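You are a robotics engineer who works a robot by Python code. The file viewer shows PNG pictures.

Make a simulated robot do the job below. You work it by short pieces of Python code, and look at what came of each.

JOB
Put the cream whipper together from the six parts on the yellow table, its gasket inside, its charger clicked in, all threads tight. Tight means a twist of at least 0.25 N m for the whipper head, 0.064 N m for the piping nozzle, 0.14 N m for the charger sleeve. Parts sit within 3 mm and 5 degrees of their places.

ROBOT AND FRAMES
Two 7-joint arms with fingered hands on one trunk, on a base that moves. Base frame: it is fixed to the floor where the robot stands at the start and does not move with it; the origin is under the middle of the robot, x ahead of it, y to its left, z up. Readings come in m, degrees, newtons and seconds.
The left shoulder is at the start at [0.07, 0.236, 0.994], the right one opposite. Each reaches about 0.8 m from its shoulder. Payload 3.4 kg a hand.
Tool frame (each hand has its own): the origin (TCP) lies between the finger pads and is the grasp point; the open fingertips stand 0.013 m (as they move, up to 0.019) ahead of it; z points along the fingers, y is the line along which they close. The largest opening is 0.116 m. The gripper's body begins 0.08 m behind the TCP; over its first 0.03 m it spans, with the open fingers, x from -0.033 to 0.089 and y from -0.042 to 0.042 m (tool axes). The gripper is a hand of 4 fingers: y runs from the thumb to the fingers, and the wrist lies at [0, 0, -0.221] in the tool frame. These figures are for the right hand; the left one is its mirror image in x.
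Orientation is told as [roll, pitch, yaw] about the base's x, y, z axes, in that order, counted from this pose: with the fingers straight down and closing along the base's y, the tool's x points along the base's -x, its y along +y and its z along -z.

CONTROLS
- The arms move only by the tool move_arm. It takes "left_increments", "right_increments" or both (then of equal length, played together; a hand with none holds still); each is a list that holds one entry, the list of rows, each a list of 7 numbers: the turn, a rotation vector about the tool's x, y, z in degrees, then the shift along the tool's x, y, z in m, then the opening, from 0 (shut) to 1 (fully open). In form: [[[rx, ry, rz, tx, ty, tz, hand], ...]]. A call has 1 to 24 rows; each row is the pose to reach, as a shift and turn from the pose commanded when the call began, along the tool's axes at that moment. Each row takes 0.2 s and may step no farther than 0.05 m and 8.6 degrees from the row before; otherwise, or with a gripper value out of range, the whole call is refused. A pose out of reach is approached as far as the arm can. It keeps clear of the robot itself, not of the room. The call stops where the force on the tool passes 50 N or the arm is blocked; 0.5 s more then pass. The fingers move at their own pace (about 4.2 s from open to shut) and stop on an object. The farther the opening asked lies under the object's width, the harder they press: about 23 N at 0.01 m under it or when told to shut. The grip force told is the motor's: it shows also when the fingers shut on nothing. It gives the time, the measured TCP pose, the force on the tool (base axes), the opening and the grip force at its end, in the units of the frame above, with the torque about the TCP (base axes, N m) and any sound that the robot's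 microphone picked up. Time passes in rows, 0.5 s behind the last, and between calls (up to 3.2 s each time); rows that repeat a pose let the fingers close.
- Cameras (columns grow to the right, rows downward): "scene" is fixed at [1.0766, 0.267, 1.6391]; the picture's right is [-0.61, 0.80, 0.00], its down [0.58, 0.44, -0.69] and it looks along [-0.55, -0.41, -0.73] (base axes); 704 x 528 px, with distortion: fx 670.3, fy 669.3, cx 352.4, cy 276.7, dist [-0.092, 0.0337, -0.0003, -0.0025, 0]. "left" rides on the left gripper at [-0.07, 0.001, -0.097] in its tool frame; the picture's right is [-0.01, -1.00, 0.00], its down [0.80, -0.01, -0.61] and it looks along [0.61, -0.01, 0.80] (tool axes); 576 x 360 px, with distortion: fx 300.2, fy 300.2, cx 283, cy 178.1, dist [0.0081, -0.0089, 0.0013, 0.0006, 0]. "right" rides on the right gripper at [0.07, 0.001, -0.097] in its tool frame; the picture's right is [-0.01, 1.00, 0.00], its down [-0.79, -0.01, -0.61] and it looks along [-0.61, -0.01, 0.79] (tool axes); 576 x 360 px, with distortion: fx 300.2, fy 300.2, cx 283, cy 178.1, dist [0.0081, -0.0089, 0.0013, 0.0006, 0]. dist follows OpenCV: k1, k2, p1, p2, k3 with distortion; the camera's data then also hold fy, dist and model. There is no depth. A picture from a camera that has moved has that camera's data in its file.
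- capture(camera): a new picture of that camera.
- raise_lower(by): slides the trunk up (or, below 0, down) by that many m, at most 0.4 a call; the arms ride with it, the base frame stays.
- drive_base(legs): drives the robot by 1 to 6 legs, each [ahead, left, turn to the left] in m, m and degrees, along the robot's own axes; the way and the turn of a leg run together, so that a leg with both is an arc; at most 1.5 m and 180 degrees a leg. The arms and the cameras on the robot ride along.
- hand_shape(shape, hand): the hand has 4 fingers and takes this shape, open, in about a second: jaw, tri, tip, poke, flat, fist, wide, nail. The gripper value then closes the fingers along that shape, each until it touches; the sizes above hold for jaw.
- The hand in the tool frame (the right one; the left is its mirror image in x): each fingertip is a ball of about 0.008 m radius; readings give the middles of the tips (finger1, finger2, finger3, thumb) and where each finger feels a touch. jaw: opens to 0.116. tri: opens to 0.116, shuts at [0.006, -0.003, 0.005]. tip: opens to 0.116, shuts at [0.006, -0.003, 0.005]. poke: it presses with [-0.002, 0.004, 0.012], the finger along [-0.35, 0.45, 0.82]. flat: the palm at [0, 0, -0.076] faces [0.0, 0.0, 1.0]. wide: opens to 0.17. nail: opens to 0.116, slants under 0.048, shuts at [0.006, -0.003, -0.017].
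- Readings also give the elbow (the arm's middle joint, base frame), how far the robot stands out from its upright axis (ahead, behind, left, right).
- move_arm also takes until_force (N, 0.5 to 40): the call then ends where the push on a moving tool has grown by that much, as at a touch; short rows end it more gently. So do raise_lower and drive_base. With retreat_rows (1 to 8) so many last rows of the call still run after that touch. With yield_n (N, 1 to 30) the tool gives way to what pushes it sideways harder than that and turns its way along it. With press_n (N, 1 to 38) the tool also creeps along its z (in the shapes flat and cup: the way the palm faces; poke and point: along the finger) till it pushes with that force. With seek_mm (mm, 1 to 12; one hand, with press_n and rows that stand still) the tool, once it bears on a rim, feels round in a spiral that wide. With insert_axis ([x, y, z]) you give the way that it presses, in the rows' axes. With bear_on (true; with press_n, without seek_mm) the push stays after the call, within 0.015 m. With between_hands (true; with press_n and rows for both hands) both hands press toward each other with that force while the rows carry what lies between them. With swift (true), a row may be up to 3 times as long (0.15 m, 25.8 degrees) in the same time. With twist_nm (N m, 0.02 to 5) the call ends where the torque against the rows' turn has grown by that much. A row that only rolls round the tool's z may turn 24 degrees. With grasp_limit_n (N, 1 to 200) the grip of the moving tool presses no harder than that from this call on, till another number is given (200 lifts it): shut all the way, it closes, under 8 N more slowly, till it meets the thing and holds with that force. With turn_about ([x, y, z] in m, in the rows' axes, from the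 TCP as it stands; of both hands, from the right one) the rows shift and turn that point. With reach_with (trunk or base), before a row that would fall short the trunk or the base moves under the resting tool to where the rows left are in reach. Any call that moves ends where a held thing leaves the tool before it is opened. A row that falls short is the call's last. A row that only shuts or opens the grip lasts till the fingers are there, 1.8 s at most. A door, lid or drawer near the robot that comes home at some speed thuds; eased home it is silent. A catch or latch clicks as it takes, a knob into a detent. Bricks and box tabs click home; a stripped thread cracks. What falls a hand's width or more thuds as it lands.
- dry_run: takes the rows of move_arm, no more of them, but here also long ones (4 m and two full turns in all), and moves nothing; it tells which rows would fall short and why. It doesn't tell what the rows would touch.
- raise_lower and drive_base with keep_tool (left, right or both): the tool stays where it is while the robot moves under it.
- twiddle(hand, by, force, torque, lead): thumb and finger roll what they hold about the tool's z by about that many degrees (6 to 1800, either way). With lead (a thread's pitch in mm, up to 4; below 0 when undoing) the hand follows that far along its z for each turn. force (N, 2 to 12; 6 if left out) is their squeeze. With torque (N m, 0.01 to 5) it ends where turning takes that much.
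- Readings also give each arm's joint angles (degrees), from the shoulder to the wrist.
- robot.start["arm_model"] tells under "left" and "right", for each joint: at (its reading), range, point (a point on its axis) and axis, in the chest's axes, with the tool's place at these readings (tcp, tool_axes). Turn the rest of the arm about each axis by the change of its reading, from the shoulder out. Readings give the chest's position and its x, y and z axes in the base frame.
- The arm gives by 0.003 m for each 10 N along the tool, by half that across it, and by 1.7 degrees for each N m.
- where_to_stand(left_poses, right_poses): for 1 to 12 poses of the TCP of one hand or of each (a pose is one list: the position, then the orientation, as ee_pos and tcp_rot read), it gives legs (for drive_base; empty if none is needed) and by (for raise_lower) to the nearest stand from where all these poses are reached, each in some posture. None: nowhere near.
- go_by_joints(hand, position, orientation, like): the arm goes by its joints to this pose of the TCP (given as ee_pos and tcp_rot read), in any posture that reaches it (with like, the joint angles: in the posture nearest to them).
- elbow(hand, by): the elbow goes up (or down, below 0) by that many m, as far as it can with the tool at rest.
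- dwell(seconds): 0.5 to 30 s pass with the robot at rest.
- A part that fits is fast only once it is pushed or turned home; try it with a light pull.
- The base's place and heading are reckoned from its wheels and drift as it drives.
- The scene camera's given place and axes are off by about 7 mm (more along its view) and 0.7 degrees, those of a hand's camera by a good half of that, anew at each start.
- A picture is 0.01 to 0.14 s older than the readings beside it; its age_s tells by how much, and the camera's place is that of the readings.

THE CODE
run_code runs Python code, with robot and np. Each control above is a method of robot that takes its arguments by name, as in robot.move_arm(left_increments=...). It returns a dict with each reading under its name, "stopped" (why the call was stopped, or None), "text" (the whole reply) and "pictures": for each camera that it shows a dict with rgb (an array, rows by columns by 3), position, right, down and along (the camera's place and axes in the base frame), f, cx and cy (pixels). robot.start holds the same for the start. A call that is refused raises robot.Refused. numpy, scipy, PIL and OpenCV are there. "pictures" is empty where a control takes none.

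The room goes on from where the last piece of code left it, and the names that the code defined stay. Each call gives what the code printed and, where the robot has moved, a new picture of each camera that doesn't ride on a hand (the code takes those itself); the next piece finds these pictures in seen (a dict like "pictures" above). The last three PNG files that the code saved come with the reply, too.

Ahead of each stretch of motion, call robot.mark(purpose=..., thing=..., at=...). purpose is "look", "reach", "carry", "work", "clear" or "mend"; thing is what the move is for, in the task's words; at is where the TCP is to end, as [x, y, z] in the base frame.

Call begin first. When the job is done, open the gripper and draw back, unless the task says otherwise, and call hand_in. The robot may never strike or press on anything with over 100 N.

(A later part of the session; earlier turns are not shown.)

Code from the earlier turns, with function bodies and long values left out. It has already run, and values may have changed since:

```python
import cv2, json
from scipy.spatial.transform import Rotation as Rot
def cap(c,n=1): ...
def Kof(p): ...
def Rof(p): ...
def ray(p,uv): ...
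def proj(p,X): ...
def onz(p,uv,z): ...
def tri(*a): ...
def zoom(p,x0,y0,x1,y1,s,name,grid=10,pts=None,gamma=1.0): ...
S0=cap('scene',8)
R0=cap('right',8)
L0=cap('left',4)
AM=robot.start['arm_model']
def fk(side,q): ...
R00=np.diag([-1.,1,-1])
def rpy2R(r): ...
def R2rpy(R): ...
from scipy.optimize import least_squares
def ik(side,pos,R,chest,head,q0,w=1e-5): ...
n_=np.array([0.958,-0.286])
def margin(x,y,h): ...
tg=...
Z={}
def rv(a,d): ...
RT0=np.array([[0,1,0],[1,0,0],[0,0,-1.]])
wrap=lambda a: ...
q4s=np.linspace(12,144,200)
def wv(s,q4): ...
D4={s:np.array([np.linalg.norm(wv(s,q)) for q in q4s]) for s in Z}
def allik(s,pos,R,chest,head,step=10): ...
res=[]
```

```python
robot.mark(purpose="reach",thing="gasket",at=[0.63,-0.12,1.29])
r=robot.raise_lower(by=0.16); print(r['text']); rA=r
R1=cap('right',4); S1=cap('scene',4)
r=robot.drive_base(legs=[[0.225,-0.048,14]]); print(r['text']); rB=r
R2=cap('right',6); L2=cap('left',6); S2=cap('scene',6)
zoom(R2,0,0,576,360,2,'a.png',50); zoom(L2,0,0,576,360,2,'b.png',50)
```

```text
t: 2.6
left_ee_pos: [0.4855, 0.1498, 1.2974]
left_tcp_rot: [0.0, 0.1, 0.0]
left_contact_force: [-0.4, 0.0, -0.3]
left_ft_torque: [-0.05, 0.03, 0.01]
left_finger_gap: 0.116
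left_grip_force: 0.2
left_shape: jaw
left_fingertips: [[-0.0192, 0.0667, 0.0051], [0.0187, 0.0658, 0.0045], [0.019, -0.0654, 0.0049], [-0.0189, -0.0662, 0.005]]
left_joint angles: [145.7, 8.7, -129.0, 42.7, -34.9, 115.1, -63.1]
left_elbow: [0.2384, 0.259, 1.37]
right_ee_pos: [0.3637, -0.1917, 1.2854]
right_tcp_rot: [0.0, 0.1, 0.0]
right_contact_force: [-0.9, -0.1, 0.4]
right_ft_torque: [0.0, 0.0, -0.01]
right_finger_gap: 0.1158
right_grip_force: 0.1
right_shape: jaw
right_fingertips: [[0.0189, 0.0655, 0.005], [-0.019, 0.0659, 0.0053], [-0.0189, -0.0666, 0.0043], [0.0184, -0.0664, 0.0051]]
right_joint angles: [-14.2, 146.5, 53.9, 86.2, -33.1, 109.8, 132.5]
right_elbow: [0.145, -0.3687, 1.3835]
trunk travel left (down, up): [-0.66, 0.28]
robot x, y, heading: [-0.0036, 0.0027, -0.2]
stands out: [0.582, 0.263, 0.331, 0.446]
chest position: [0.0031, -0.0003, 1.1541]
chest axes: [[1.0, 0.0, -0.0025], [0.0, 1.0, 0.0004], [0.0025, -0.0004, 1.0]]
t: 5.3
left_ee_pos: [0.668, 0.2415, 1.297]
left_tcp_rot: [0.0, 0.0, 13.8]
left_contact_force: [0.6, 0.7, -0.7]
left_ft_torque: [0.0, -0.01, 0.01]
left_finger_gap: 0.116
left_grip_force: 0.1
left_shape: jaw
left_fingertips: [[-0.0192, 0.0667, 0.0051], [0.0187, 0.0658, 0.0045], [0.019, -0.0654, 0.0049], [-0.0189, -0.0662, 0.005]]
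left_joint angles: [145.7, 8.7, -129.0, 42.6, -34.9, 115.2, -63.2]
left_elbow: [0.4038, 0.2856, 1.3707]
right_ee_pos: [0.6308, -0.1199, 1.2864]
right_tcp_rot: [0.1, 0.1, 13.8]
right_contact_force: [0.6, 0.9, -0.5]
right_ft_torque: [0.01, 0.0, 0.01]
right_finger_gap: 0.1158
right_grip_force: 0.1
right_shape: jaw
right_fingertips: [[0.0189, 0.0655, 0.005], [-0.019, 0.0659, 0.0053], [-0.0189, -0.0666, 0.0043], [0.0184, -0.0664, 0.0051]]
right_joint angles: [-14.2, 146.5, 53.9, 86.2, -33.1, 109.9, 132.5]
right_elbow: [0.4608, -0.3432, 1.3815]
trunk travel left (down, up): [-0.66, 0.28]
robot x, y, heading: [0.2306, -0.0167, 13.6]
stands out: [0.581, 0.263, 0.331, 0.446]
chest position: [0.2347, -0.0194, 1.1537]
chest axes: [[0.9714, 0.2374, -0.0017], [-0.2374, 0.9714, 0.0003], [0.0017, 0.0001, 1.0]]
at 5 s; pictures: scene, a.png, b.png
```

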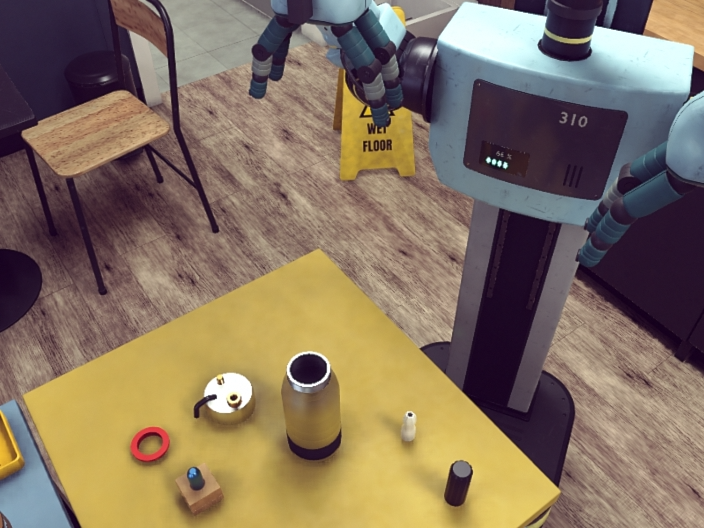

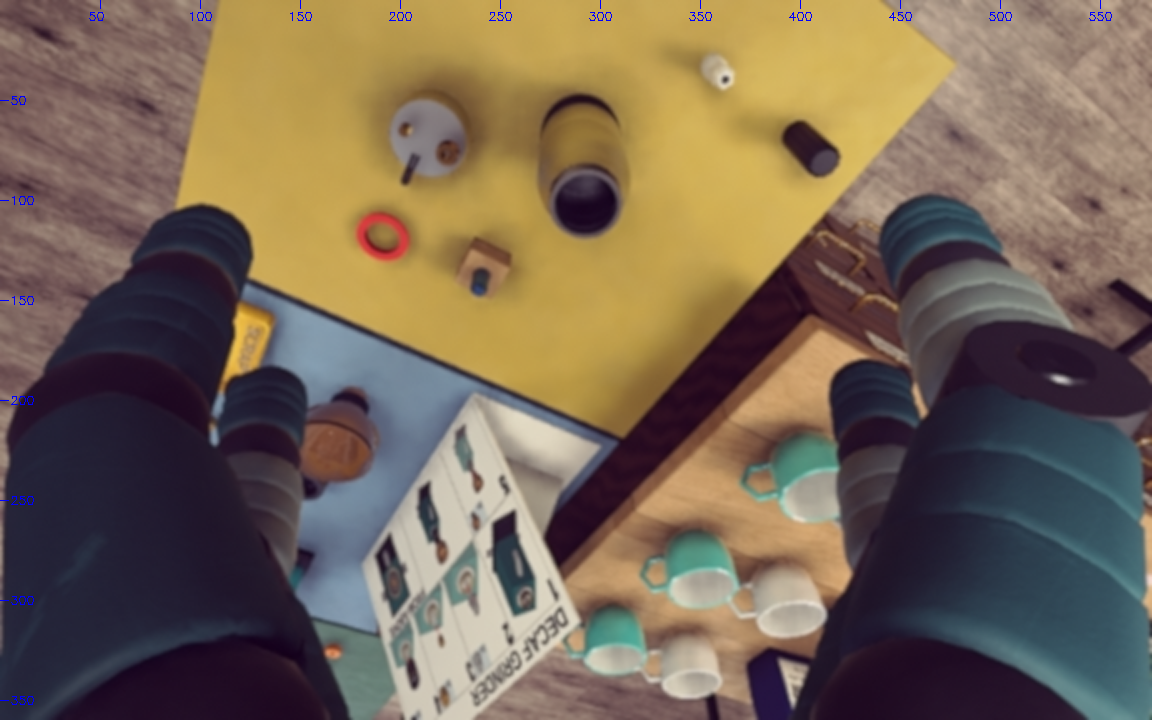

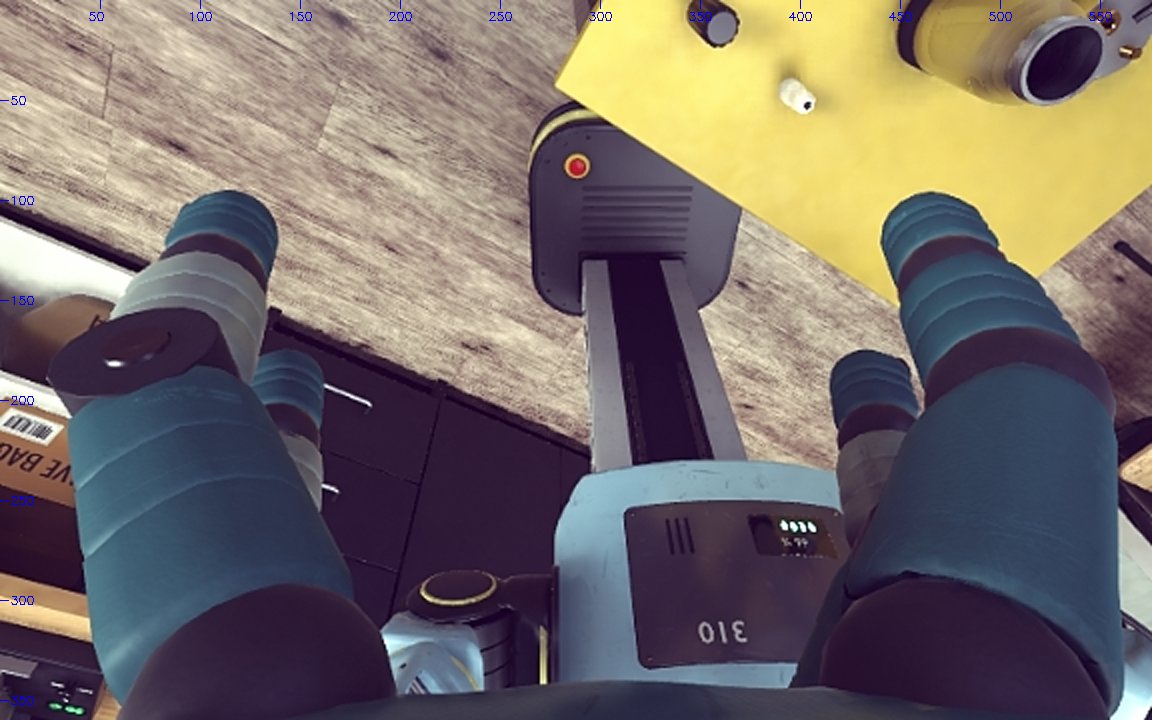

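```python
CH=np.array([0.234,-0.019,1.154]);HD=13.75
for k,p in tg.items():
    o=[a for a in allik('right',p,R00,CH,HD,15) if a[1][5]>0]
    print(k)
    for a in sorted(o,key=lambda a:a[1][1]): print('   ',round(a[0]),a[1].round(),a[2].round(2))
o=allik('left',[0.735,-0.07,0.875],rpy2R([0,-90,0]),CH,HD,10)
for a in o: print('L',round(a[0]),a[1].round(),a[2].round(2))
```

```text
gasket
    9 [ 73. -14.  83.  56. 105.  83.  62.] [ 0.6  -0.13  1.08]
    9 [ 81. -14.  98.  56.  91.  76.  61.] [ 0.61 -0.13  1.11]
    10 [ 66. -13.  69.  56. 118.  89.  65.] [ 0.59 -0.14  1.05]
    11 [ 88. -12. 113.  56.  78.  70.  62.] [ 0.61 -0.14  1.13]
    14 [ 59.  -9.  54.  56. 132.  94.  69.] [ 0.59 -0.15  1.03]
    14 [ 95.  -9. 127.  56.  63.  63.  65.] [ 0.62 -0.15  1.16]
    16 [ 54.  -4.  41.  56. 146.  99.  74.] [ 0.58 -0.18  1.01]
    6 [100.  -3. 141.  56.  48.  58.  69.] [ 0.62 -0.17  1.18]
    4 [ 50.   2.  28.  56. 160. 102.  80.] [ 0.58 -0.2   1.  ]
    9 [  47.   23.  -11.   56. -155.  101.   99.] [ 0.58 -0.28  1.  ]
    18 [  49.   30.  -26.   56. -141.   97.  105.] [ 0.58 -0.31  1.02]
    22 [  54.   37.  -42.   56. -127.   93.  110.] [ 0.59 -0.33  1.04]
    11 [  98.   37. -136.   56.  -58.   61.  111.] [ 0.62 -0.32  1.17]
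    28 [  61.   41.  -59.   56. -113.   87.  113.] [ 0.59 -0.34  1.06]
    29 [  91.   42. -118.   56.  -73.   67.  114.] [ 0.61 -0.34  1.14]
    34 [  71.   44.  -79.   56. -100.   81.  115.] [ 0.6  -0.35  1.09]
    41 [ 81.  44. -99.  56. -87.  74. 115.] [ 0.6  -0.35  1.12]
head
    2 [  22.   31.  -12.   99. -144.  113.  120.] [ 0.5  -0.34  0.94]
    10 [  27.   42.  -24.   99. -130.  105.  128.] [ 0.51 -0.37  0.98]
    3 [ 115.   50. -144.   99.  -77.   54.  140.] [ 0.58 -0.38  1.21]
    19 [  36.   53.  -40.   99. -119.   96.  135.] [ 0.53 -0.4   1.02]
    24 [ 100.   59. -123.   99.  -88.   65.  142.] [ 0.57 -0.41  1.17]
    28 [  53.   60.  -63.   99. -108.   87.  139.] [ 0.54 -0.42  1.07]
    39 [ 77.  62. -94.  99. -98.  76. 141.] [ 0.55 -0.42  1.12]
    1 [-65. 130.  36.  99. -77.  54. 140.] [ 0.58 -0.38  1.21]
    7 [-57. 140.  21.  99. -63.  44. 136.] [ 0.59 -0.35  1.25]
chg
    0 [ 73. -23.  72.  52. 109.  90.  77.] [ 0.58 -0.09  1.09]
    3 [ 95. -20. 120.  52.  68.  71.  77.] [ 0.6  -0.1   1.16]
    4 [ 67. -19.  56.  52. 123.  95.  80.] [ 0.58 -0.11  1.06]
    7 [101. -16. 135.  52.  53.  66.  81.] [ 0.6  -0.11  1.18]
    8 [ 61. -15.  41.  52. 137. 100.  84.] [ 0.58 -0.12  1.04]
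    12 [ 57.  -9.  27.  52. 152. 103.  89.] [ 0.58 -0.14  1.03]
    2 [  55.   11.  -13.   52. -162.  105.  107.] [ 0.6  -0.22  1.02]
    13 [  58.   17.  -27.   52. -147.  102.  113.] [ 0.6  -0.24  1.03]
    5 [ 103.   22. -142.   52.  -48.   64.  118.] [ 0.63 -0.25  1.19]
    17 [  62.   23.  -42.   52. -133.   98.  118.] [ 0.61 -0.26  1.05]
    21 [  98.   27. -126.   52.  -63.   70.  122.] [ 0.63 -0.27  1.17]
    22 [  68.   27.  -58.   52. -119.   93.  122.] [ 0.61 -0.28  1.07]
    38 [  91.   30. -109.   52.  -77.   75.  124.] [ 0.63 -0.28  1.15]
    27 [  75.   30.  -75.   52. -105.   88.  124.] [ 0.62 -0.28  1.1 ]
    33 [ 83.  31. -92.  52. -91.  82. 125.] [ 0.62 -0.29  1.12]
noz
    0 [ 125.   -1. -147.  103.  -48.   36.  167.] [ 0.58 -0.16  1.29]
    9 [ 117.    9. -138.  103.  -65.   46.  176.] [ 0.61 -0.19  1.26]
    20 [ 108.   17. -127.  103.  -78.   56. -179.] [ 0.62 -0.23  1.22]
    6 [  44.   20.  -58.  103. -130.  109.  168.] [ 0.56 -0.25  0.98]
    33 [  97.   23. -114.  103.  -89.   67. -178.] [ 0.63 -0.25  1.17]
    15 [  56.   25.  -71.  103. -119.  100.  174.] [ 0.59 -0.27  1.02]
    36 [  84.   27. -100.  103.  -99.   79. -178.] [ 0.63 -0.27  1.12]
    26 [  70.   28.  -85.  103. -108.   89.  179.] [ 0.61 -0.27  1.07]
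slv
    10 [ 115.  -11. -137.   73.  -42.   55.  161.] [ 0.58 -0.1   1.25]
    2 [  48.  -10.  -44.   73. -152.  113.  154.] [ 0.55 -0.11  0.99]
    18 [ 108.   -5. -127.   73.  -58.   62.  167.] [ 0.6  -0.12  1.22]
    7 [  56.   -4.  -55.   73. -137.  108.  162.] [ 0.57 -0.13  1.01]
    23 [ 100.   -0. -115.   73.  -72.   70.  171.] [ 0.61 -0.14  1.19]
    13 [  64.    0.  -67.   73. -123.  102.  167.] [ 0.59 -0.15  1.04]
    26 [  91.    3. -103.   73.  -85.   78.  173.] [ 0.62 -0.15  1.15]
    21 [  73.    3.  -79.   73. -110.   94.  171.] [ 0.61 -0.16  1.08]
    27 [ 82.   4. -91.  73. -97.  86. 173.] [ 0.62 -0.16  1.12]
b0
    8 [ 135.   30. -139.  101.  -54.   66.  150.] [ 0.57 -0.3   1.31]
    23 [ 124.   38. -124.  101.  -66.   75.  156.] [ 0.59 -0.33  1.27]
    8 [ 77.  41. -65. 101. -97. 107. 161.] [ 0.61 -0.34  1.11]
    29 [ 109.   43. -105.  101.  -77.   86.  160.] [ 0.6  -0.34  1.22]
    19 [ 92.  44. -85. 101. -87.  96. 161.] [ 0.61 -0.35  1.17]
    5 [-56. 142.  56. 101. -66.  75. 156.] [ 0.59 -0.33  1.27]
b1
    13 [ 148.   27. -134.   87.  -41.   87.  142.] [ 0.53 -0.3   1.36]
    21 [ 138.   33. -119.   87.  -52.   94.  149.] [ 0.55 -0.32  1.32]
    13 [ 125.   37. -101.   87.  -62.  102.  154.] [ 0.58 -0.32  1.29]
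    4 [112.  37. -82.  87. -73. 111. 158.] [ 0.6  -0.32  1.24]
    4 [-55. 143.  79.  87. -62. 102. 154.] [ 0.58 -0.32  1.29]
    0 [-42. 147.  61.  87. -52.  94. 149.] [ 0.55 -0.32  1.32]
L 17 [  36.   -6.  -92.   77.  -56.  -73. -172.] [0.41 0.21 0.94]
L 17 [ 36.  -6. -92.  77. 124.  73.   8.] [0.41 0.21 0.94]
L 17 [  30.   -6.  -85.   77.  -63.  -68. -176.] [0.39 0.2  0.92]
L 17 [ 30.  -6. -85.  77. 117.  68.   4.] [0.39 0.2  0.92]
L 17 [  43.   -6.  -99.   77.  -48.  -78. -169.] [0.43 0.21 0.95]
L 17 [ 43.  -6. -99.  77. 132.  78.  11.] [0.43 0.21 0.95]
L 16 [  23.   -7.  -78.   77.  -70.  -63. -178.] [0.37 0.19 0.91]
L 16 [ 23.  -7. -78.  77. 110.  63.   2.] [0.37 0.19 0.91]
L 15 [  49.   -8. -106.   77.  -41.  -82. -164.] [0.45 0.21 0.97]
L 15 [  49.   -8. -106.   77.  139.   82.   16.] [0.45 0.21 0.97]
L 15 [ 17.  -8. -71.  77. -77. -57. 180.] [0.34 0.18 0.9 ]
L 15 [ 17.  -8. -71.  77. 103.  57.  -0.] [0.34 0.18 0.9 ]
L 13 [  55.  -10. -112.   77.  -33.  -86. -160.] [0.47 0.21 0.99]
L 13 [  55.  -10. -112.   77.  147.   86.   20.] [0.47 0.21 0.99]
L 12 [ 11. -11. -65.  77. -84. -51. 179.] [0.32 0.17 0.9 ]
L 12 [ 11. -11. -65.  77.  96.  51.  -1.] [0.32 0.17 0.9 ]
L 11 [  61.  -12. -119.   77.  -26.  -88. -155.] [0.48 0.2  1.02]
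L 10 [  61.  -12. -119.   77.  154.   88.   25.] [0.48 0.2  1.02]
L 9 [  5. -14. -58.  77. -92. -45. 178.] [0.3  0.15 0.9 ]
L 9 [  5. -14. -58.  77.  88.  45.  -2.] [0.3  0.15 0.9 ]
L 7 [  67.  -16. -125.   77.  -18.  -91. -149.] [0.49 0.19 1.04]
L 5 [  -1.  -18.  -52.   77. -101.  -40.  179.] [0.28 0.13 0.9 ]
L 5 [ -1. -18. -52.  77.  79.  40.  -1.] [0.28 0.13 0.9 ]
L 3 [  72.  -20. -131.   77.   -9.  -92. -143.] [0.5  0.17 1.06]
L 2 [  67.  -16. -125.   77.  162.   91.   31.] [0.49 0.19 1.04]
L 1 [  -6.  -22.  -46.   77. -111.  -34. -178.] [0.27 0.11 0.91]
L 1 [ -6. -22. -46.  77.  69.  34.   2.] [0.27 0.11 0.91]
at 5 s; pictures: none, as the robot has not moved
```

```python
p=[0.878,-0.25,0.99];Rt=rpy2R([0,0,90])
o=[a for a in allik('right',p,Rt,CH,HD,5) if a[1][5]>0 and a[1][2]<0]; q1=o[0][1]; print(q1.round())
q0=np.array(rB['right_joint angles'])
for s in np.linspace(0,1,6):
    a,b,c=fk('right',q0+s*(q1-q0)); print((rv([0,0,1],HD)@a+CH).round(3),(rv([0,0,1],HD)@b)[:,2].round(2))
robot.mark(purpose="reach",thing="gasket",at=p)
r=robot.go_by_joints(hand='right',position=p,orientation=[0,0,90],like=[float(x) for x in q1]); print(r['text'])
CMD={'right':[np.array(p),Rt]}
R3=cap('right',6);S3=cap('scene',6); R3['cmd']=(np.array(p),Rt); R3['r']=r
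zoom(R3,0,0,576,360,2,'a.png',50)
print({k:v for k,v in R3.items() if k in('position','right','down','along')})
```

```text
[ 112.   45. -118.   61.  -71.   87.   25.]
[ 0.627 -0.12   1.289] [ 0.  0. -1.]
[ 0.686 -0.32   1.294] [ 0.19  0.29 -0.94]
[ 0.72  -0.431  1.174] [ 0.22  0.52 -0.82]
[ 0.776 -0.383  1.036] [ 0.06  0.64 -0.77]
[ 0.824 -0.278  0.968] [-0.11  0.47 -0.87]
[ 0.878 -0.251  0.992] [ 0.  0. -1.]
t: 9.9
left_ee_pos: [0.6683, 0.2413, 1.2985]
left_tcp_rot: [0.0, 0.0, 13.8]
left_contact_force: [-0.4, -0.7, 0.2]
left_ft_torque: [-0.03, 0.03, -0.03]
left_finger_gap: 0.116
left_grip_force: 0.0
left_shape: jaw
left_fingertips: [[-0.0192, 0.0667, 0.0051], [0.0187, 0.0658, 0.0045], [0.019, -0.0654, 0.0049], [-0.0189, -0.0662, 0.005]]
left_joint angles: [145.9, 8.8, -129.0, 42.8, -34.8, 115.2, -63.1]
left_elbow: [0.4032, 0.2877, 1.3697]
right_ee_pos: [0.8774, -0.2501, 0.9894]
right_tcp_rot: [0.0, -0.1, 89.8]
right_contact_force: [-0.8, 0.1, -0.8]
right_ft_torque: [0.03, -0.03, 0.02]
right_finger_gap: 0.1158
right_grip_force: 0.0
right_shape: jaw
right_fingertips: [[0.0189, 0.0655, 0.005], [-0.019, 0.0659, 0.0053], [-0.0189, -0.0666, 0.0043], [0.0184, -0.0664, 0.0051]]
right_joint angles: [110.8, 46.9, -115.0, 63.2, -73.2, 87.9, 26.8]
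right_elbow: [0.589, -0.3603, 1.2153]
trunk travel left (down, up): [-0.66, 0.28]
robot x, y, heading: [0.2306, -0.0167, 13.6]
stands out: [0.652, 0.263, 0.331, 0.49]
chest position: [0.2357, -0.0184, 1.1528]
chest axes: [[0.9714, 0.2374, -0.003], [-0.2374, 0.9714, 0.0009], [0.0032, -0.0002, 1.0]]
{'position': array([ 0.8783, -0.3202,  1.086 ]), 'right': array([-0.9999,  0.0104,  0.0007]), 'down': array([0.0087, 0.7937, 0.6083]), 'along': array([ 0.0058,  0.6082, -0.7937])}
at 10 s; pictures: scene, a.png
```

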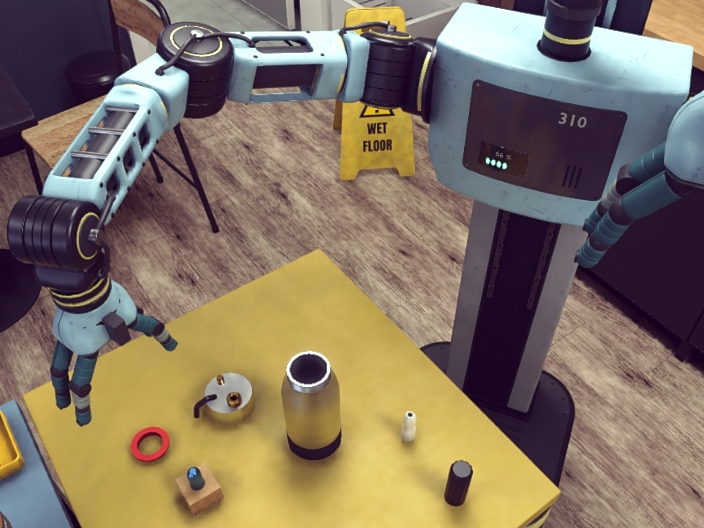

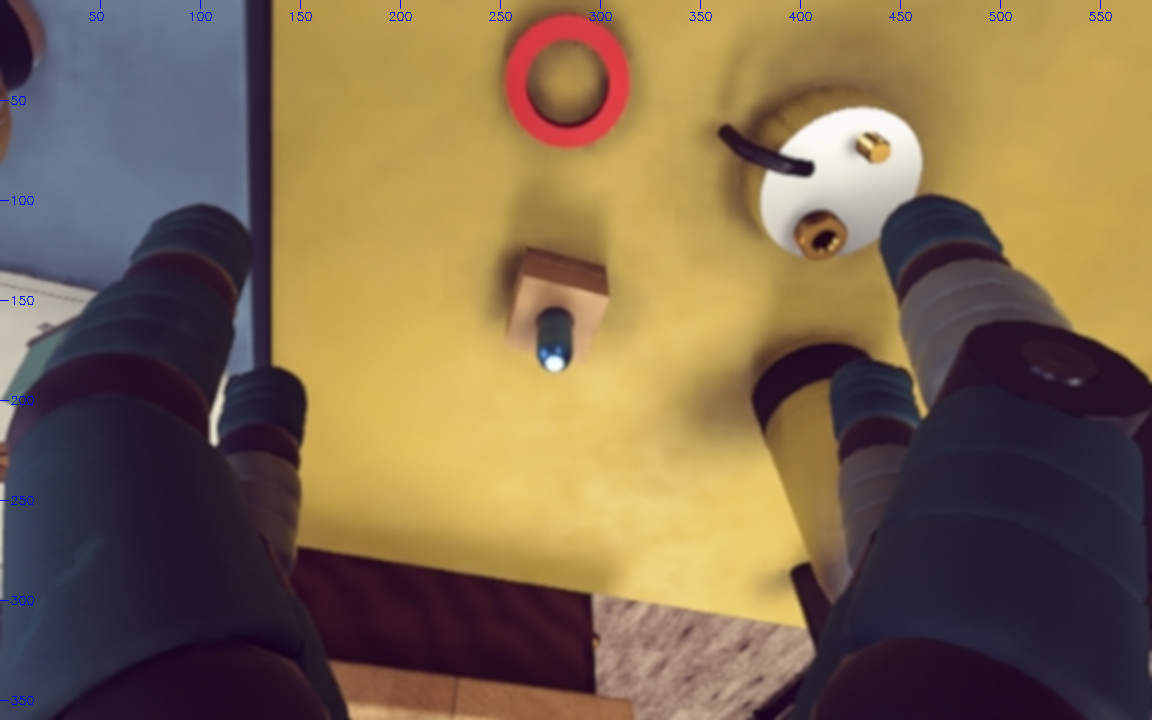

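```python
zoom(R3,240,0,480,200,6,'a.png'); zoom(R2,170,15,490,160,5,'b.png'); zoom(L2,270,0,576,70,5,'c.png')
```

```text
at 10 s; pictures: a.png, b.png, c.png
```

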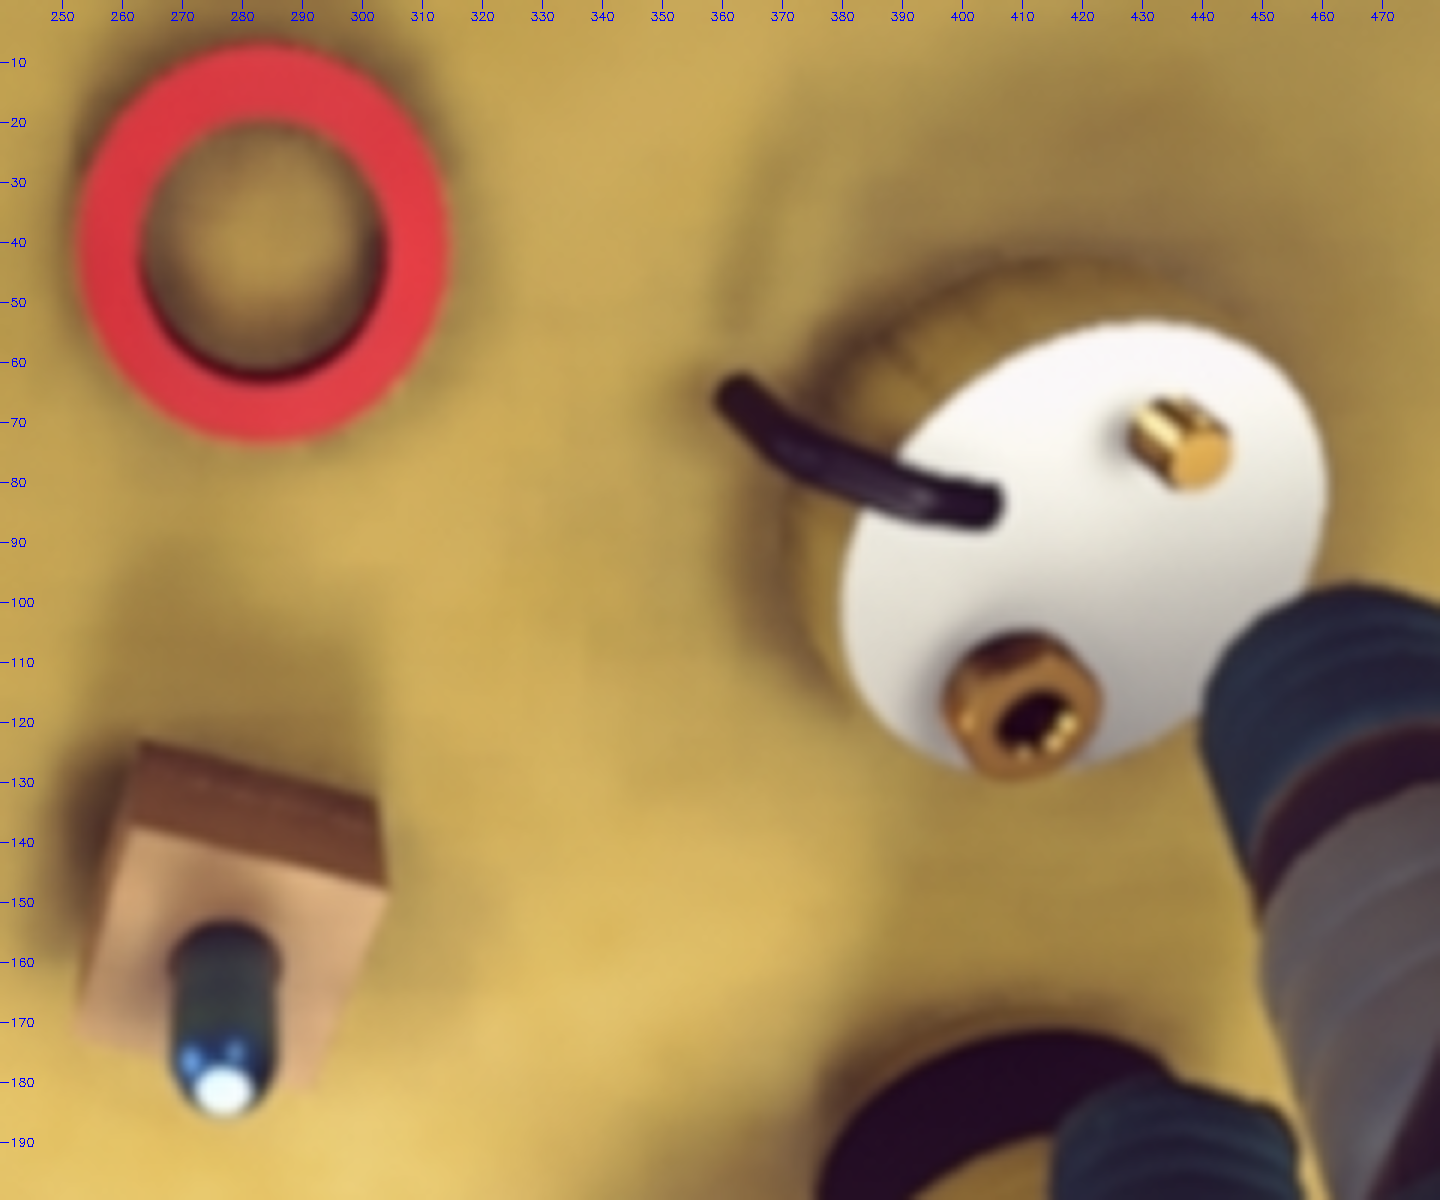

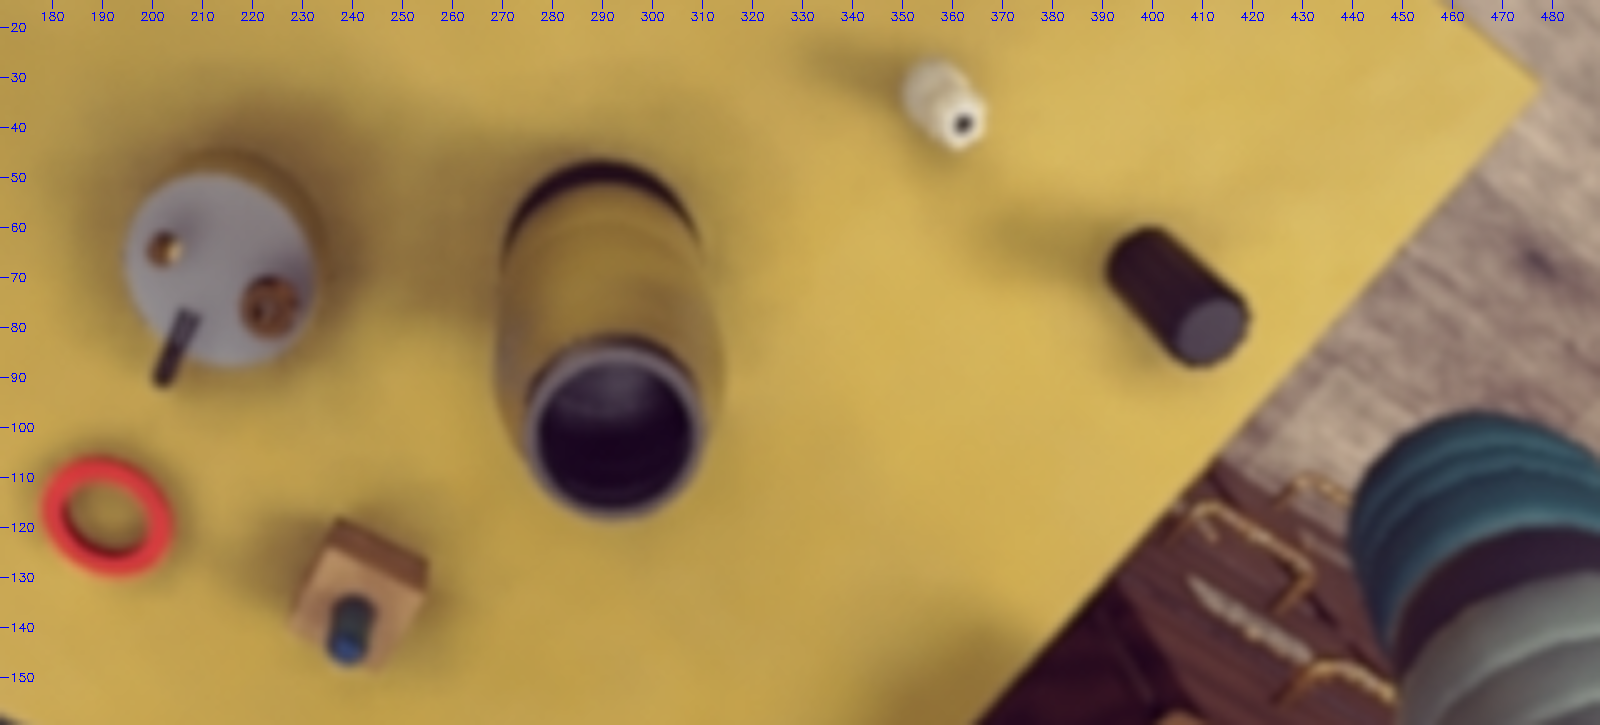

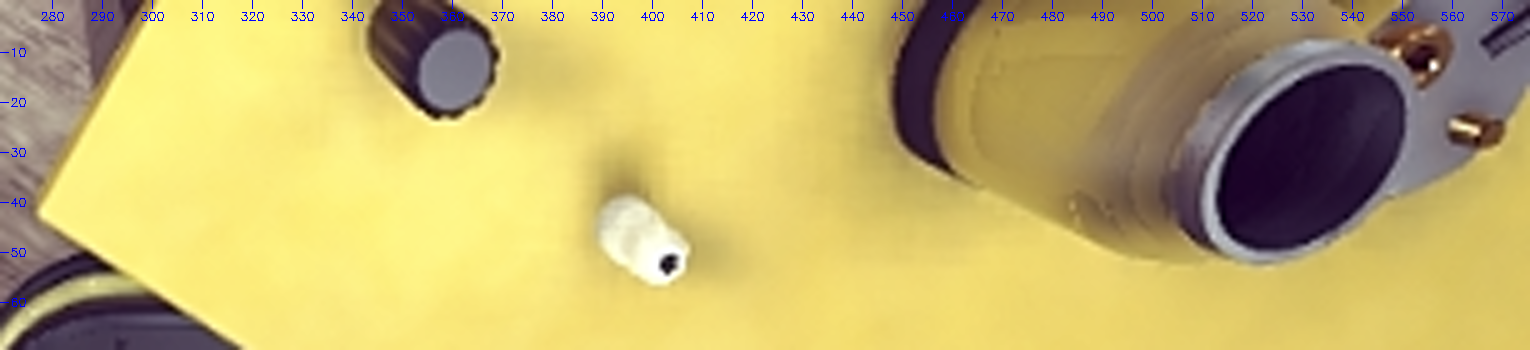

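```python
from scipy.ndimage import map_coordinates, gaussian_filter
FR={}
def addf(name,p,cam,pre=False,sig=(0.0008,0.08)): FR[name]=dict(p=p,cam=cam,pre=pre,sig=sig)
addf('S',S0,'scene');addf('R0',R0,'right',True);addf('R2',R2,'right');addf('R3',R3,'right');addf('L2',L2,'left')
PO=[]
def addp(f,**k):
    for n,uv in k.items(): PO.append((f,n,np.array(uv,float)))
addp('S',inlet=(233.2,397),spig=(219.3,376.8),noz=(409.6,414.2),b1=(204,462.5),b2=(219.8,486.7),b3=(174.8,479.3),tc=(318,248.5),tcl=(560.3,491),slv=(461.4,468.8))
addp('R0',noz=(412.2,209.7),b1=(299.3,275.2),b2=(319,278),tc=(191.5,68.2))
addp('R2',noz=(362.3,39.2),slv=(411.4,80.8),tcl=(477.8,32),spig=(202,64.6),inlet=(223.1,76.8),b1=(235,124.2),b2=(254.7,133.5))
addp('R3',spig=(439.3,75.8),inlet=(412.3,120.5),b1=(304.3,148),b3=(261,136.8))
addp('L2',noz=(403.3,52.2),slv=(360.4,13.3),tcl=(277.3,42.6),spig=(567.5,26.2))
CO=[]
def ell_edges(p,c,a,b,ang=0,w=2.5,n=48,chan=None,sign=0,arc=(0,360)):
    t=np.radians(np.linspace(arc[0],arc[1],n,endpoint=False));M=rv([0,0,1],ang)[:2,:2]
    pts=np.c_[a*np.cos(t),b*np.sin(t)]@M.T+c;nr=np.c_[b*np.cos(t),a*np.sin(t)]@M.T
    return snap(p,pts,nr,w,chan,sign)
def snap(p,pts,nr,w,chan=None,sign=0,thr=0.3):
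    nr=nr/np.linalg.norm(nr,axis=1)[:,None];im=p['rgb'].astype(float)
    s=np.arange(-w,w+.01,0.1);out=[];st=[]
    ims=[im[...,k] for k in range(3)] if chan is None else [im@np.array(chan,float)]
    X=pts[:,None,:]+s[None,:,None]*nr[:,None,:]
    g=[]
    for I in ims:
        I=gaussian_filter(I,0.6);v=map_coordinates(I,[X[...,1],X[...,0]],order=3,mode='nearest');g.append(np.gradient(v,axis=1))
    g=np.sqrt(sum(x**2 for x in g)) if sign==0 else sign*sum(g)
    i=g.argmax(1);m=g.max(1);ok=(i>0)&(i<len(s)-1)&(m>thr*np.median(m))
    H,W=im.shape[:2];E=X[np.arange(len(pts)),i];ok&=(E[:,0]>1)&(E[:,1]>1)&(E[:,0]<W-2)&(E[:,1]<H-2)
    return E[ok]
def refit(p,E,**k):
    for it in range(2):
        c,ax,ang=cv2.fitEllipse(E.astype(np.float32));E=ell_edges(p,np.array(c),ax[0]/2,ax[1]/2,ang,w=1.5,**k)
    return E
RED=[1,-1,0];LUM=[1,1,1]
def addc(f,n,rn,E): CO.append((f,n,rn,E))
for f,c,a,b,an in [('S',(149.8,443.5),20.5,16,-32),('R2',(191,117.7),13.5,11.5,25),('R3',(283.5,40),31,33.5,0),('R0',(258.5,272),11.7,8,0)]:
    addc(f,'gasket','rg',refit(FR[f]['p'],ell_edges(FR[f]['p'],c,a,b,an,chan=RED,sign=-1),chan=RED,sign=-1))
for f,c,a,b,an in [('S',(308,368.7),18.5,15.2,-5),('R2',(292.7,101.8),15.7,14.5,0),('L2',(531.8,30.6),22,15.5,-45),('R0',(360.2,302.6),14.7,7.7,-7)]:
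    addc(f,'mouth','rm',refit(FR[f]['p'],ell_edges(FR[f]['p'],c,a,b,an,chan=LUM,sign=1),chan=LUM,sign=1))
for f,c,a,b,an,arc in [('S',(227.8,392.3),24.5,19.5,-18,(0,360)),('R2',(213.7,68.5),20.5,18,55,(0,360)),('R3',(420.5,91),45,33,-40,(130,400)),('R0',(273.8,244.4),17,11.5,0,(0,360))]:
    addc(f,'head','rh',ell_edges(FR[f]['p'],c,a,b,an,chan=[0,0,1],sign=-1,arc=arc))
X={'inlet':[0.764,-0.188,0.837],'spig':[0.752,-0.227,0.839],'noz':[0.646,0.03,0.85],'b1':[0.859,-0.154,0.827],'b2':[0.871,-0.111,0.827],'b3':[0.9,-0.165,0.828],'tc':[0.425,-0.313,0.794],'tcl':[0.593,0.25,0.798],'slv':[0.683,0.139,0.875],'gasket':[0.879,-0.246,0.806],'mouth':[0.73,-0.07,0.9675],'head':[0.759,-0.207,0.826],'rg':[0.026],'rm':[0.0225],'rh':[0.033]}
X={k:np.array(v,float) for k,v in X.items()}
for c in ('scene','left','right'): X['m_'+c]=np.zeros(6)
X['drift']=np.zeros(3)
def fpose(f,X):
    F=FR[f];p=F['p'];R=Rof(p);o=np.array(p['position'],float);m=X['m_'+F['cam']]
    o=o+R@m[:3];R=R@Rot.from_rotvec(m[3:]).as_matrix()
    if F['cam']!='scene':
        d=X['f_'+f];o=o+d[:3];R=Rot.from_rotvec(d[3:]).as_matrix()@R
    if F['pre']:
        D=Rot.from_rotvec([0,0,X['drift'][2]]).as_matrix();o=D@o+np.r_[X['drift'][:2],0];R=D@R
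    return o,R
def und(p,E): return cv2.undistortPoints(np.array(E,float).reshape(-1,1,2),Kof(p),np.array(p['dist'],float))[:,0]
def circres(o,R,xn,c,r,f):
    def g(xn):
        d=np.c_[xn,np.ones(len(xn))]@R.T;Q=o+d*((c[2]-o[2])/d[:,2])[:,None];return np.linalg.norm(Q[:,:2]-c[:2],axis=1)-r
    g0=g(xn);e=1e-5;gx=(g(xn+[e,0])-g0)/e;gy=(g(xn+[0,e])-g0)/e
    return g0/np.hypot(gx,gy)*f
EXTRA=[]
def BA(verbose=True):
    for f in FR:
        if FR[f]['cam']!='scene': X.setdefault('f_'+f,np.zeros(6))
    keys=list(X);sz=np.cumsum([0]+[len(X[k]) for k in keys]);un=lambda v:{k:v[sz[i]:sz[i+1]] for i,k in enumerate(keys)}
    pu=[und(FR[f]['p'],uv)[0] for f,n,uv in PO];cu=[und(FR[f]['p'],E) for f,n,rn,E in CO]
    def fun(v,rep=False):
        Y=un(v);ps={f:fpose(f,Y) for f in FR};r=[]
        for (f,n,uv),x in zip(PO,pu):
            o,R=ps[f];c=R.T@(Y[n]-o);e=(c[:2]/c[2]-x)*FR[f]['p']['f'];r.append(e/0.45)
            if rep and abs(e).max()>0.7: print('  pt',f,n,e.round(2))
        for (f,n,rn,E),x in zip(CO,cu):
            o,R=ps[f];e=circres(o,R,x,Y[n],Y[rn][0],FR[f]['p']['f']);m=np.mean(np.clip(e,-1,1));e2=e-0.8*m;r.append(e2/np.sqrt(1+abs(e2)/0.5)/0.7)
            if rep and (abs(m)>0.4 or np.median(abs(e-m))>0.3): print('  circ',f,n,len(e),round(m,2),np.median(abs(e-m)).round(2))
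        r.append(Y['m_scene']/np.r_[.006,.006,.01,[np.radians(.6)]*3])
        for c in ('left','right'): r.append(Y['m_'+c]/np.r_[.003,.003,.005,[np.radians(.35)]*3])
        r.append(Y['drift']/[.005,.005,.01])
        for f in FR:
            if FR[f]['cam']!='scene': s=FR[f]['sig'];r.append(Y['f_'+f]/np.r_[[s[0]]*3,[np.radians(s[1])]*3])
        for ex in EXTRA: r.append(np.atleast_1d(ex(Y,ps)))
        return np.concatenate(r)
    s=least_squares(fun,np.concatenate([X[k] for k in keys]),x_scale=1e-3,max_nfev=25)
    sd=un(np.sqrt(np.diag(np.linalg.pinv(s.jac.T@s.jac))));X.update(un(s.x.copy()));fun(s.x,verbose)
    if verbose:
        for k in keys: print(k,(X[k]*1000).round(1),'+-',(sd[k]*1000).round(1))
def cal(p,cam,f=None):
    q=dict(p)
    if f: o,R=fpose(f,X)
    else:
        R=Rof(p);m=X['m_'+cam];o=p['position']+R@m[:3];R=R@Rot.from_rotvec(m[3:]).as_matrix()
    q.update(position=o,right=R[:,0],down=R[:,1],along=R[:,2]);return q
EXTRA.append(lambda Y,ps:np.array([Y['tc'][2]-Y['tcl'][2],Y['b1'][2]-Y['b2'][2],Y['b1'][2]-Y['b3'][2]])/0.0005)
BA()
```

```text
circ R0 mouth 48 -0.54 0.06
inlet [ 764.3 -197.   842.3] +- [1.4 1.5 3.4]
spig [ 752.1 -236.2  841.8] +- [1.5 1.6 3.4]
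noz [646.1  19.  853.5] +- [1.4 1.3 3.4]
b1 [ 858.1 -163.   831.1] +- [1.3 1.4 3.4]
b2 [ 870.3 -121.4  830.9] +- [1.3 1.4 3.4]
b3 [ 899.5 -175.6  831.2] +- [1.3 1.5 3.4]
tc [ 426.3 -321.8  797. ] +- [2.4 2.6 3.8]
tcl [594.9 231.8 797. ] +- [1.8 1.8 3.8]
slv [685.2 120.5 874. ] +- [1.5 1.4 3.5]
gasket [ 877.8 -255.4  809.4] +- [1.4 1.7 3.5]
mouth [730.5 -80.6 970.1] +- [1.2 1.1 3. ]
head [ 758.9 -216.3  830.2] +- [1.4 1.5 3.4]
rg [26.4] +- [0.4]
rm [22.5] +- [0.4]
rh [34.1] +- [0.4]
m_scene [-11.3  -1.8  10.    5.1  -1.9   6.3] +- [2.9 3.1 3.3 3.2 3.6 3.4]
m_left [-0.3  0.8 -0.8 -4.9  3.3  1.5] +- [2.1 2.2 2.8 3.6 3.6 3.6]
m_right [ 0.   0.3  2.   2.4  3.3 -0.2] +- [1.7 2.2 2.6 2.6 3.3 3.4]
drift [ 2.1 -2.8 -4. ] +- [2.  2.5 2.9]
f_R0 [ 0.1 -0.1 -0.1  0.1 -0.5 -0. ] +- [0.8 0.8 0.7 1.3 1.3 1.4]
f_R2 [-0.2  0.1  0.2 -0.1  0.4  0.6] +- [0.8 0.8 0.7 1.3 1.3 1.3]
f_R3 [ 0.1  0.1 -0.1 -0.2  0.1 -0.5] +- [0.8 0.8 0.8 1.4 1.4 1.3]
f_L2 [-0.   0.   0.1 -0.2  0.2  0. ] +- [0.8 0.8 0.8 1.4 1.4 1.4]
at 10 s; pictures: none, as the robot has not moved
```

```python
from scipy.interpolate import PchipInterpolator
GR={'right':1.0,'left':1.0}
def show(r,s):
    print('t',r['t'],'stopped:',r['stopped'])
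    for l in r['text'].split('\n'):
        k=l.split(':')[0]
        if k.startswith(s+'_') and 'elbow' not in k or not(k.startswith(('left_','right_','trunk','robot x','stands','chest axes')) or k=='t'): print('  ',l)
def mkrows(s,wps,R=None,g=None,v=0.04,w=8.0,dyaw=None,n=None,hold=0,gspan=(0,1),rspan=(0,1),ease=True):
    p0,R0_=CMD[s];W=np.vstack([p0,np.atleast_2d(np.array(wps,float))])
    d=np.r_[0,np.cumsum(np.linalg.norm(np.diff(W,axis=0),axis=1)+1e-9)];f=PchipInterpolator(d/d[-1],W)
    rot=np.zeros(3)
    if R is not None: rot=Rot.from_matrix(R0_.T@R).as_rotvec(degrees=True)
    if dyaw is not None: rot=R0_.T@np.array([0,0,dyaw])
    g0=GR[s];g=g0 if g is None else g
    def build(N):
        t=np.arange(1,N+1)/N
        if ease and N>2:
            wt=np.minimum(1,np.minimum(np.arange(1,N+1),np.arange(N,0,-1))/2.5);u=np.cumsum(wt)/wt.sum()
        else: u=t
        u=np.clip(u,0,1);ur=np.clip((u-rspan[0])/(rspan[1]-rspan[0]),0,1);ug=np.clip((t-gspan[0])/(gspan[1]-gspan[0]),0,1)
        return np.c_[np.outer(ur,rot),(f(u)-p0)@R0_,g0+(g-g0)*ug]
    N=n or 1
    while True:
        rows=build(N);D=np.diff(np.vstack([np.zeros(7),rows]),axis=0)
        if np.linalg.norm(D[:,3:6],axis=1).max()<=v+1e-9 and np.linalg.norm(D[:,:3],axis=1).max()<=w: break
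        N+=1
    rows=np.vstack([rows]+[rows[-1:]]*hold)
    return rows,[W[-1].copy(),R0_@Rot.from_rotvec(rot,degrees=True).as_matrix()],g
LOG=[]
def mv(s,wps,opt={},quiet=False,**k):
    rows,end,g=mkrows(s,wps,**k);assert len(rows)<=24,len(rows)
    r=robot.move_arm(**{s+'_increments':[rows.tolist()]},**opt);LOG.append(r)
    CMD[s]=end;GR[s]=g
    if not quiet: show(r,s)
    print('   rows',len(rows),'meas-cmd mm',((np.array(r[s+'_ee_pos'])-end[0])*1000).round(1))
    return r
r=mv('right',[0.878,-0.2555,0.865],g=0.068/0.116,n=9)
R4=cap('right',6);S4=cap('scene',6);R4['cmd']=tuple(CMD['right']);R4['r']=r
def tips(s,r,cmd=None):
    p,R=cmd or CMD[s];return np.array(r[s+'_fingertips'])@R.T+p
def ballpts(p,C,rad=0.008,n=24):
    out=[]
    for c in C:
        d=c-p['position'];D=np.linalg.norm(d);d/=D;a=np.cross(d,[0,0,1.]);a/=np.linalg.norm(a);b=np.cross(d,a);t=np.linspace(0,2*np.pi,n,endpoint=False)
        out.append(proj(p,c+rad/np.sqrt(1-(rad/D)**2)*(np.outer(np.cos(t),a)+np.outer(np.sin(t),b))))
    return np.vstack(out)
def circ(c,r,n=48):
    t=np.linspace(0,2*np.pi,n,endpoint=False);return np.array(c)+r*np.c_[np.cos(t),np.sin(t),0*t]
q=cal(R4,'right');zoom(q,70,0,500,300,3,'a.png',20,pts=np.vstack([ballpts(q,tips('right',r)),proj(q,circ(X['gasket'],X['rg'][0]))]),gamma=0.7)
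q=cal(S4,'scene');zoom(q,60,330,220,480,7,'b.png',10,pts=ballpts(q,tips('right',r)),gamma=0.7)
```

```text
t 12.2 stopped: None
   right_ee_pos: [0.8781, -0.2546, 0.8637]
   right_tcp_rot: [0.1, -0.1, 90.0]
   right_contact_force: [-0.8, 0.6, -1.5]
   right_ft_torque: [0.03, -0.02, -0.01]
   right_finger_gap: 0.0623
   right_grip_force: 0.1
   right_shape: jaw
   right_fingertips: [[0.0193, 0.0399, 0.0049], [-0.0187, 0.04, 0.0051], [-0.0192, -0.0402, 0.005], [0.0189, -0.0372, 0.0051]]
   right_joint angles: [96.9, 46.9, -116.0, 62.5, -75.6, 73.7, 26.3]
   right joints allow a turn about the tool's z of: [150.0, -190.0]
   chest position: [0.2357, -0.0184, 1.1528]
   rows 9 meas-cmd mm [ 0.1  0.9 -1.3]
at 12 s; pictures: scene, a.png, b.png
```

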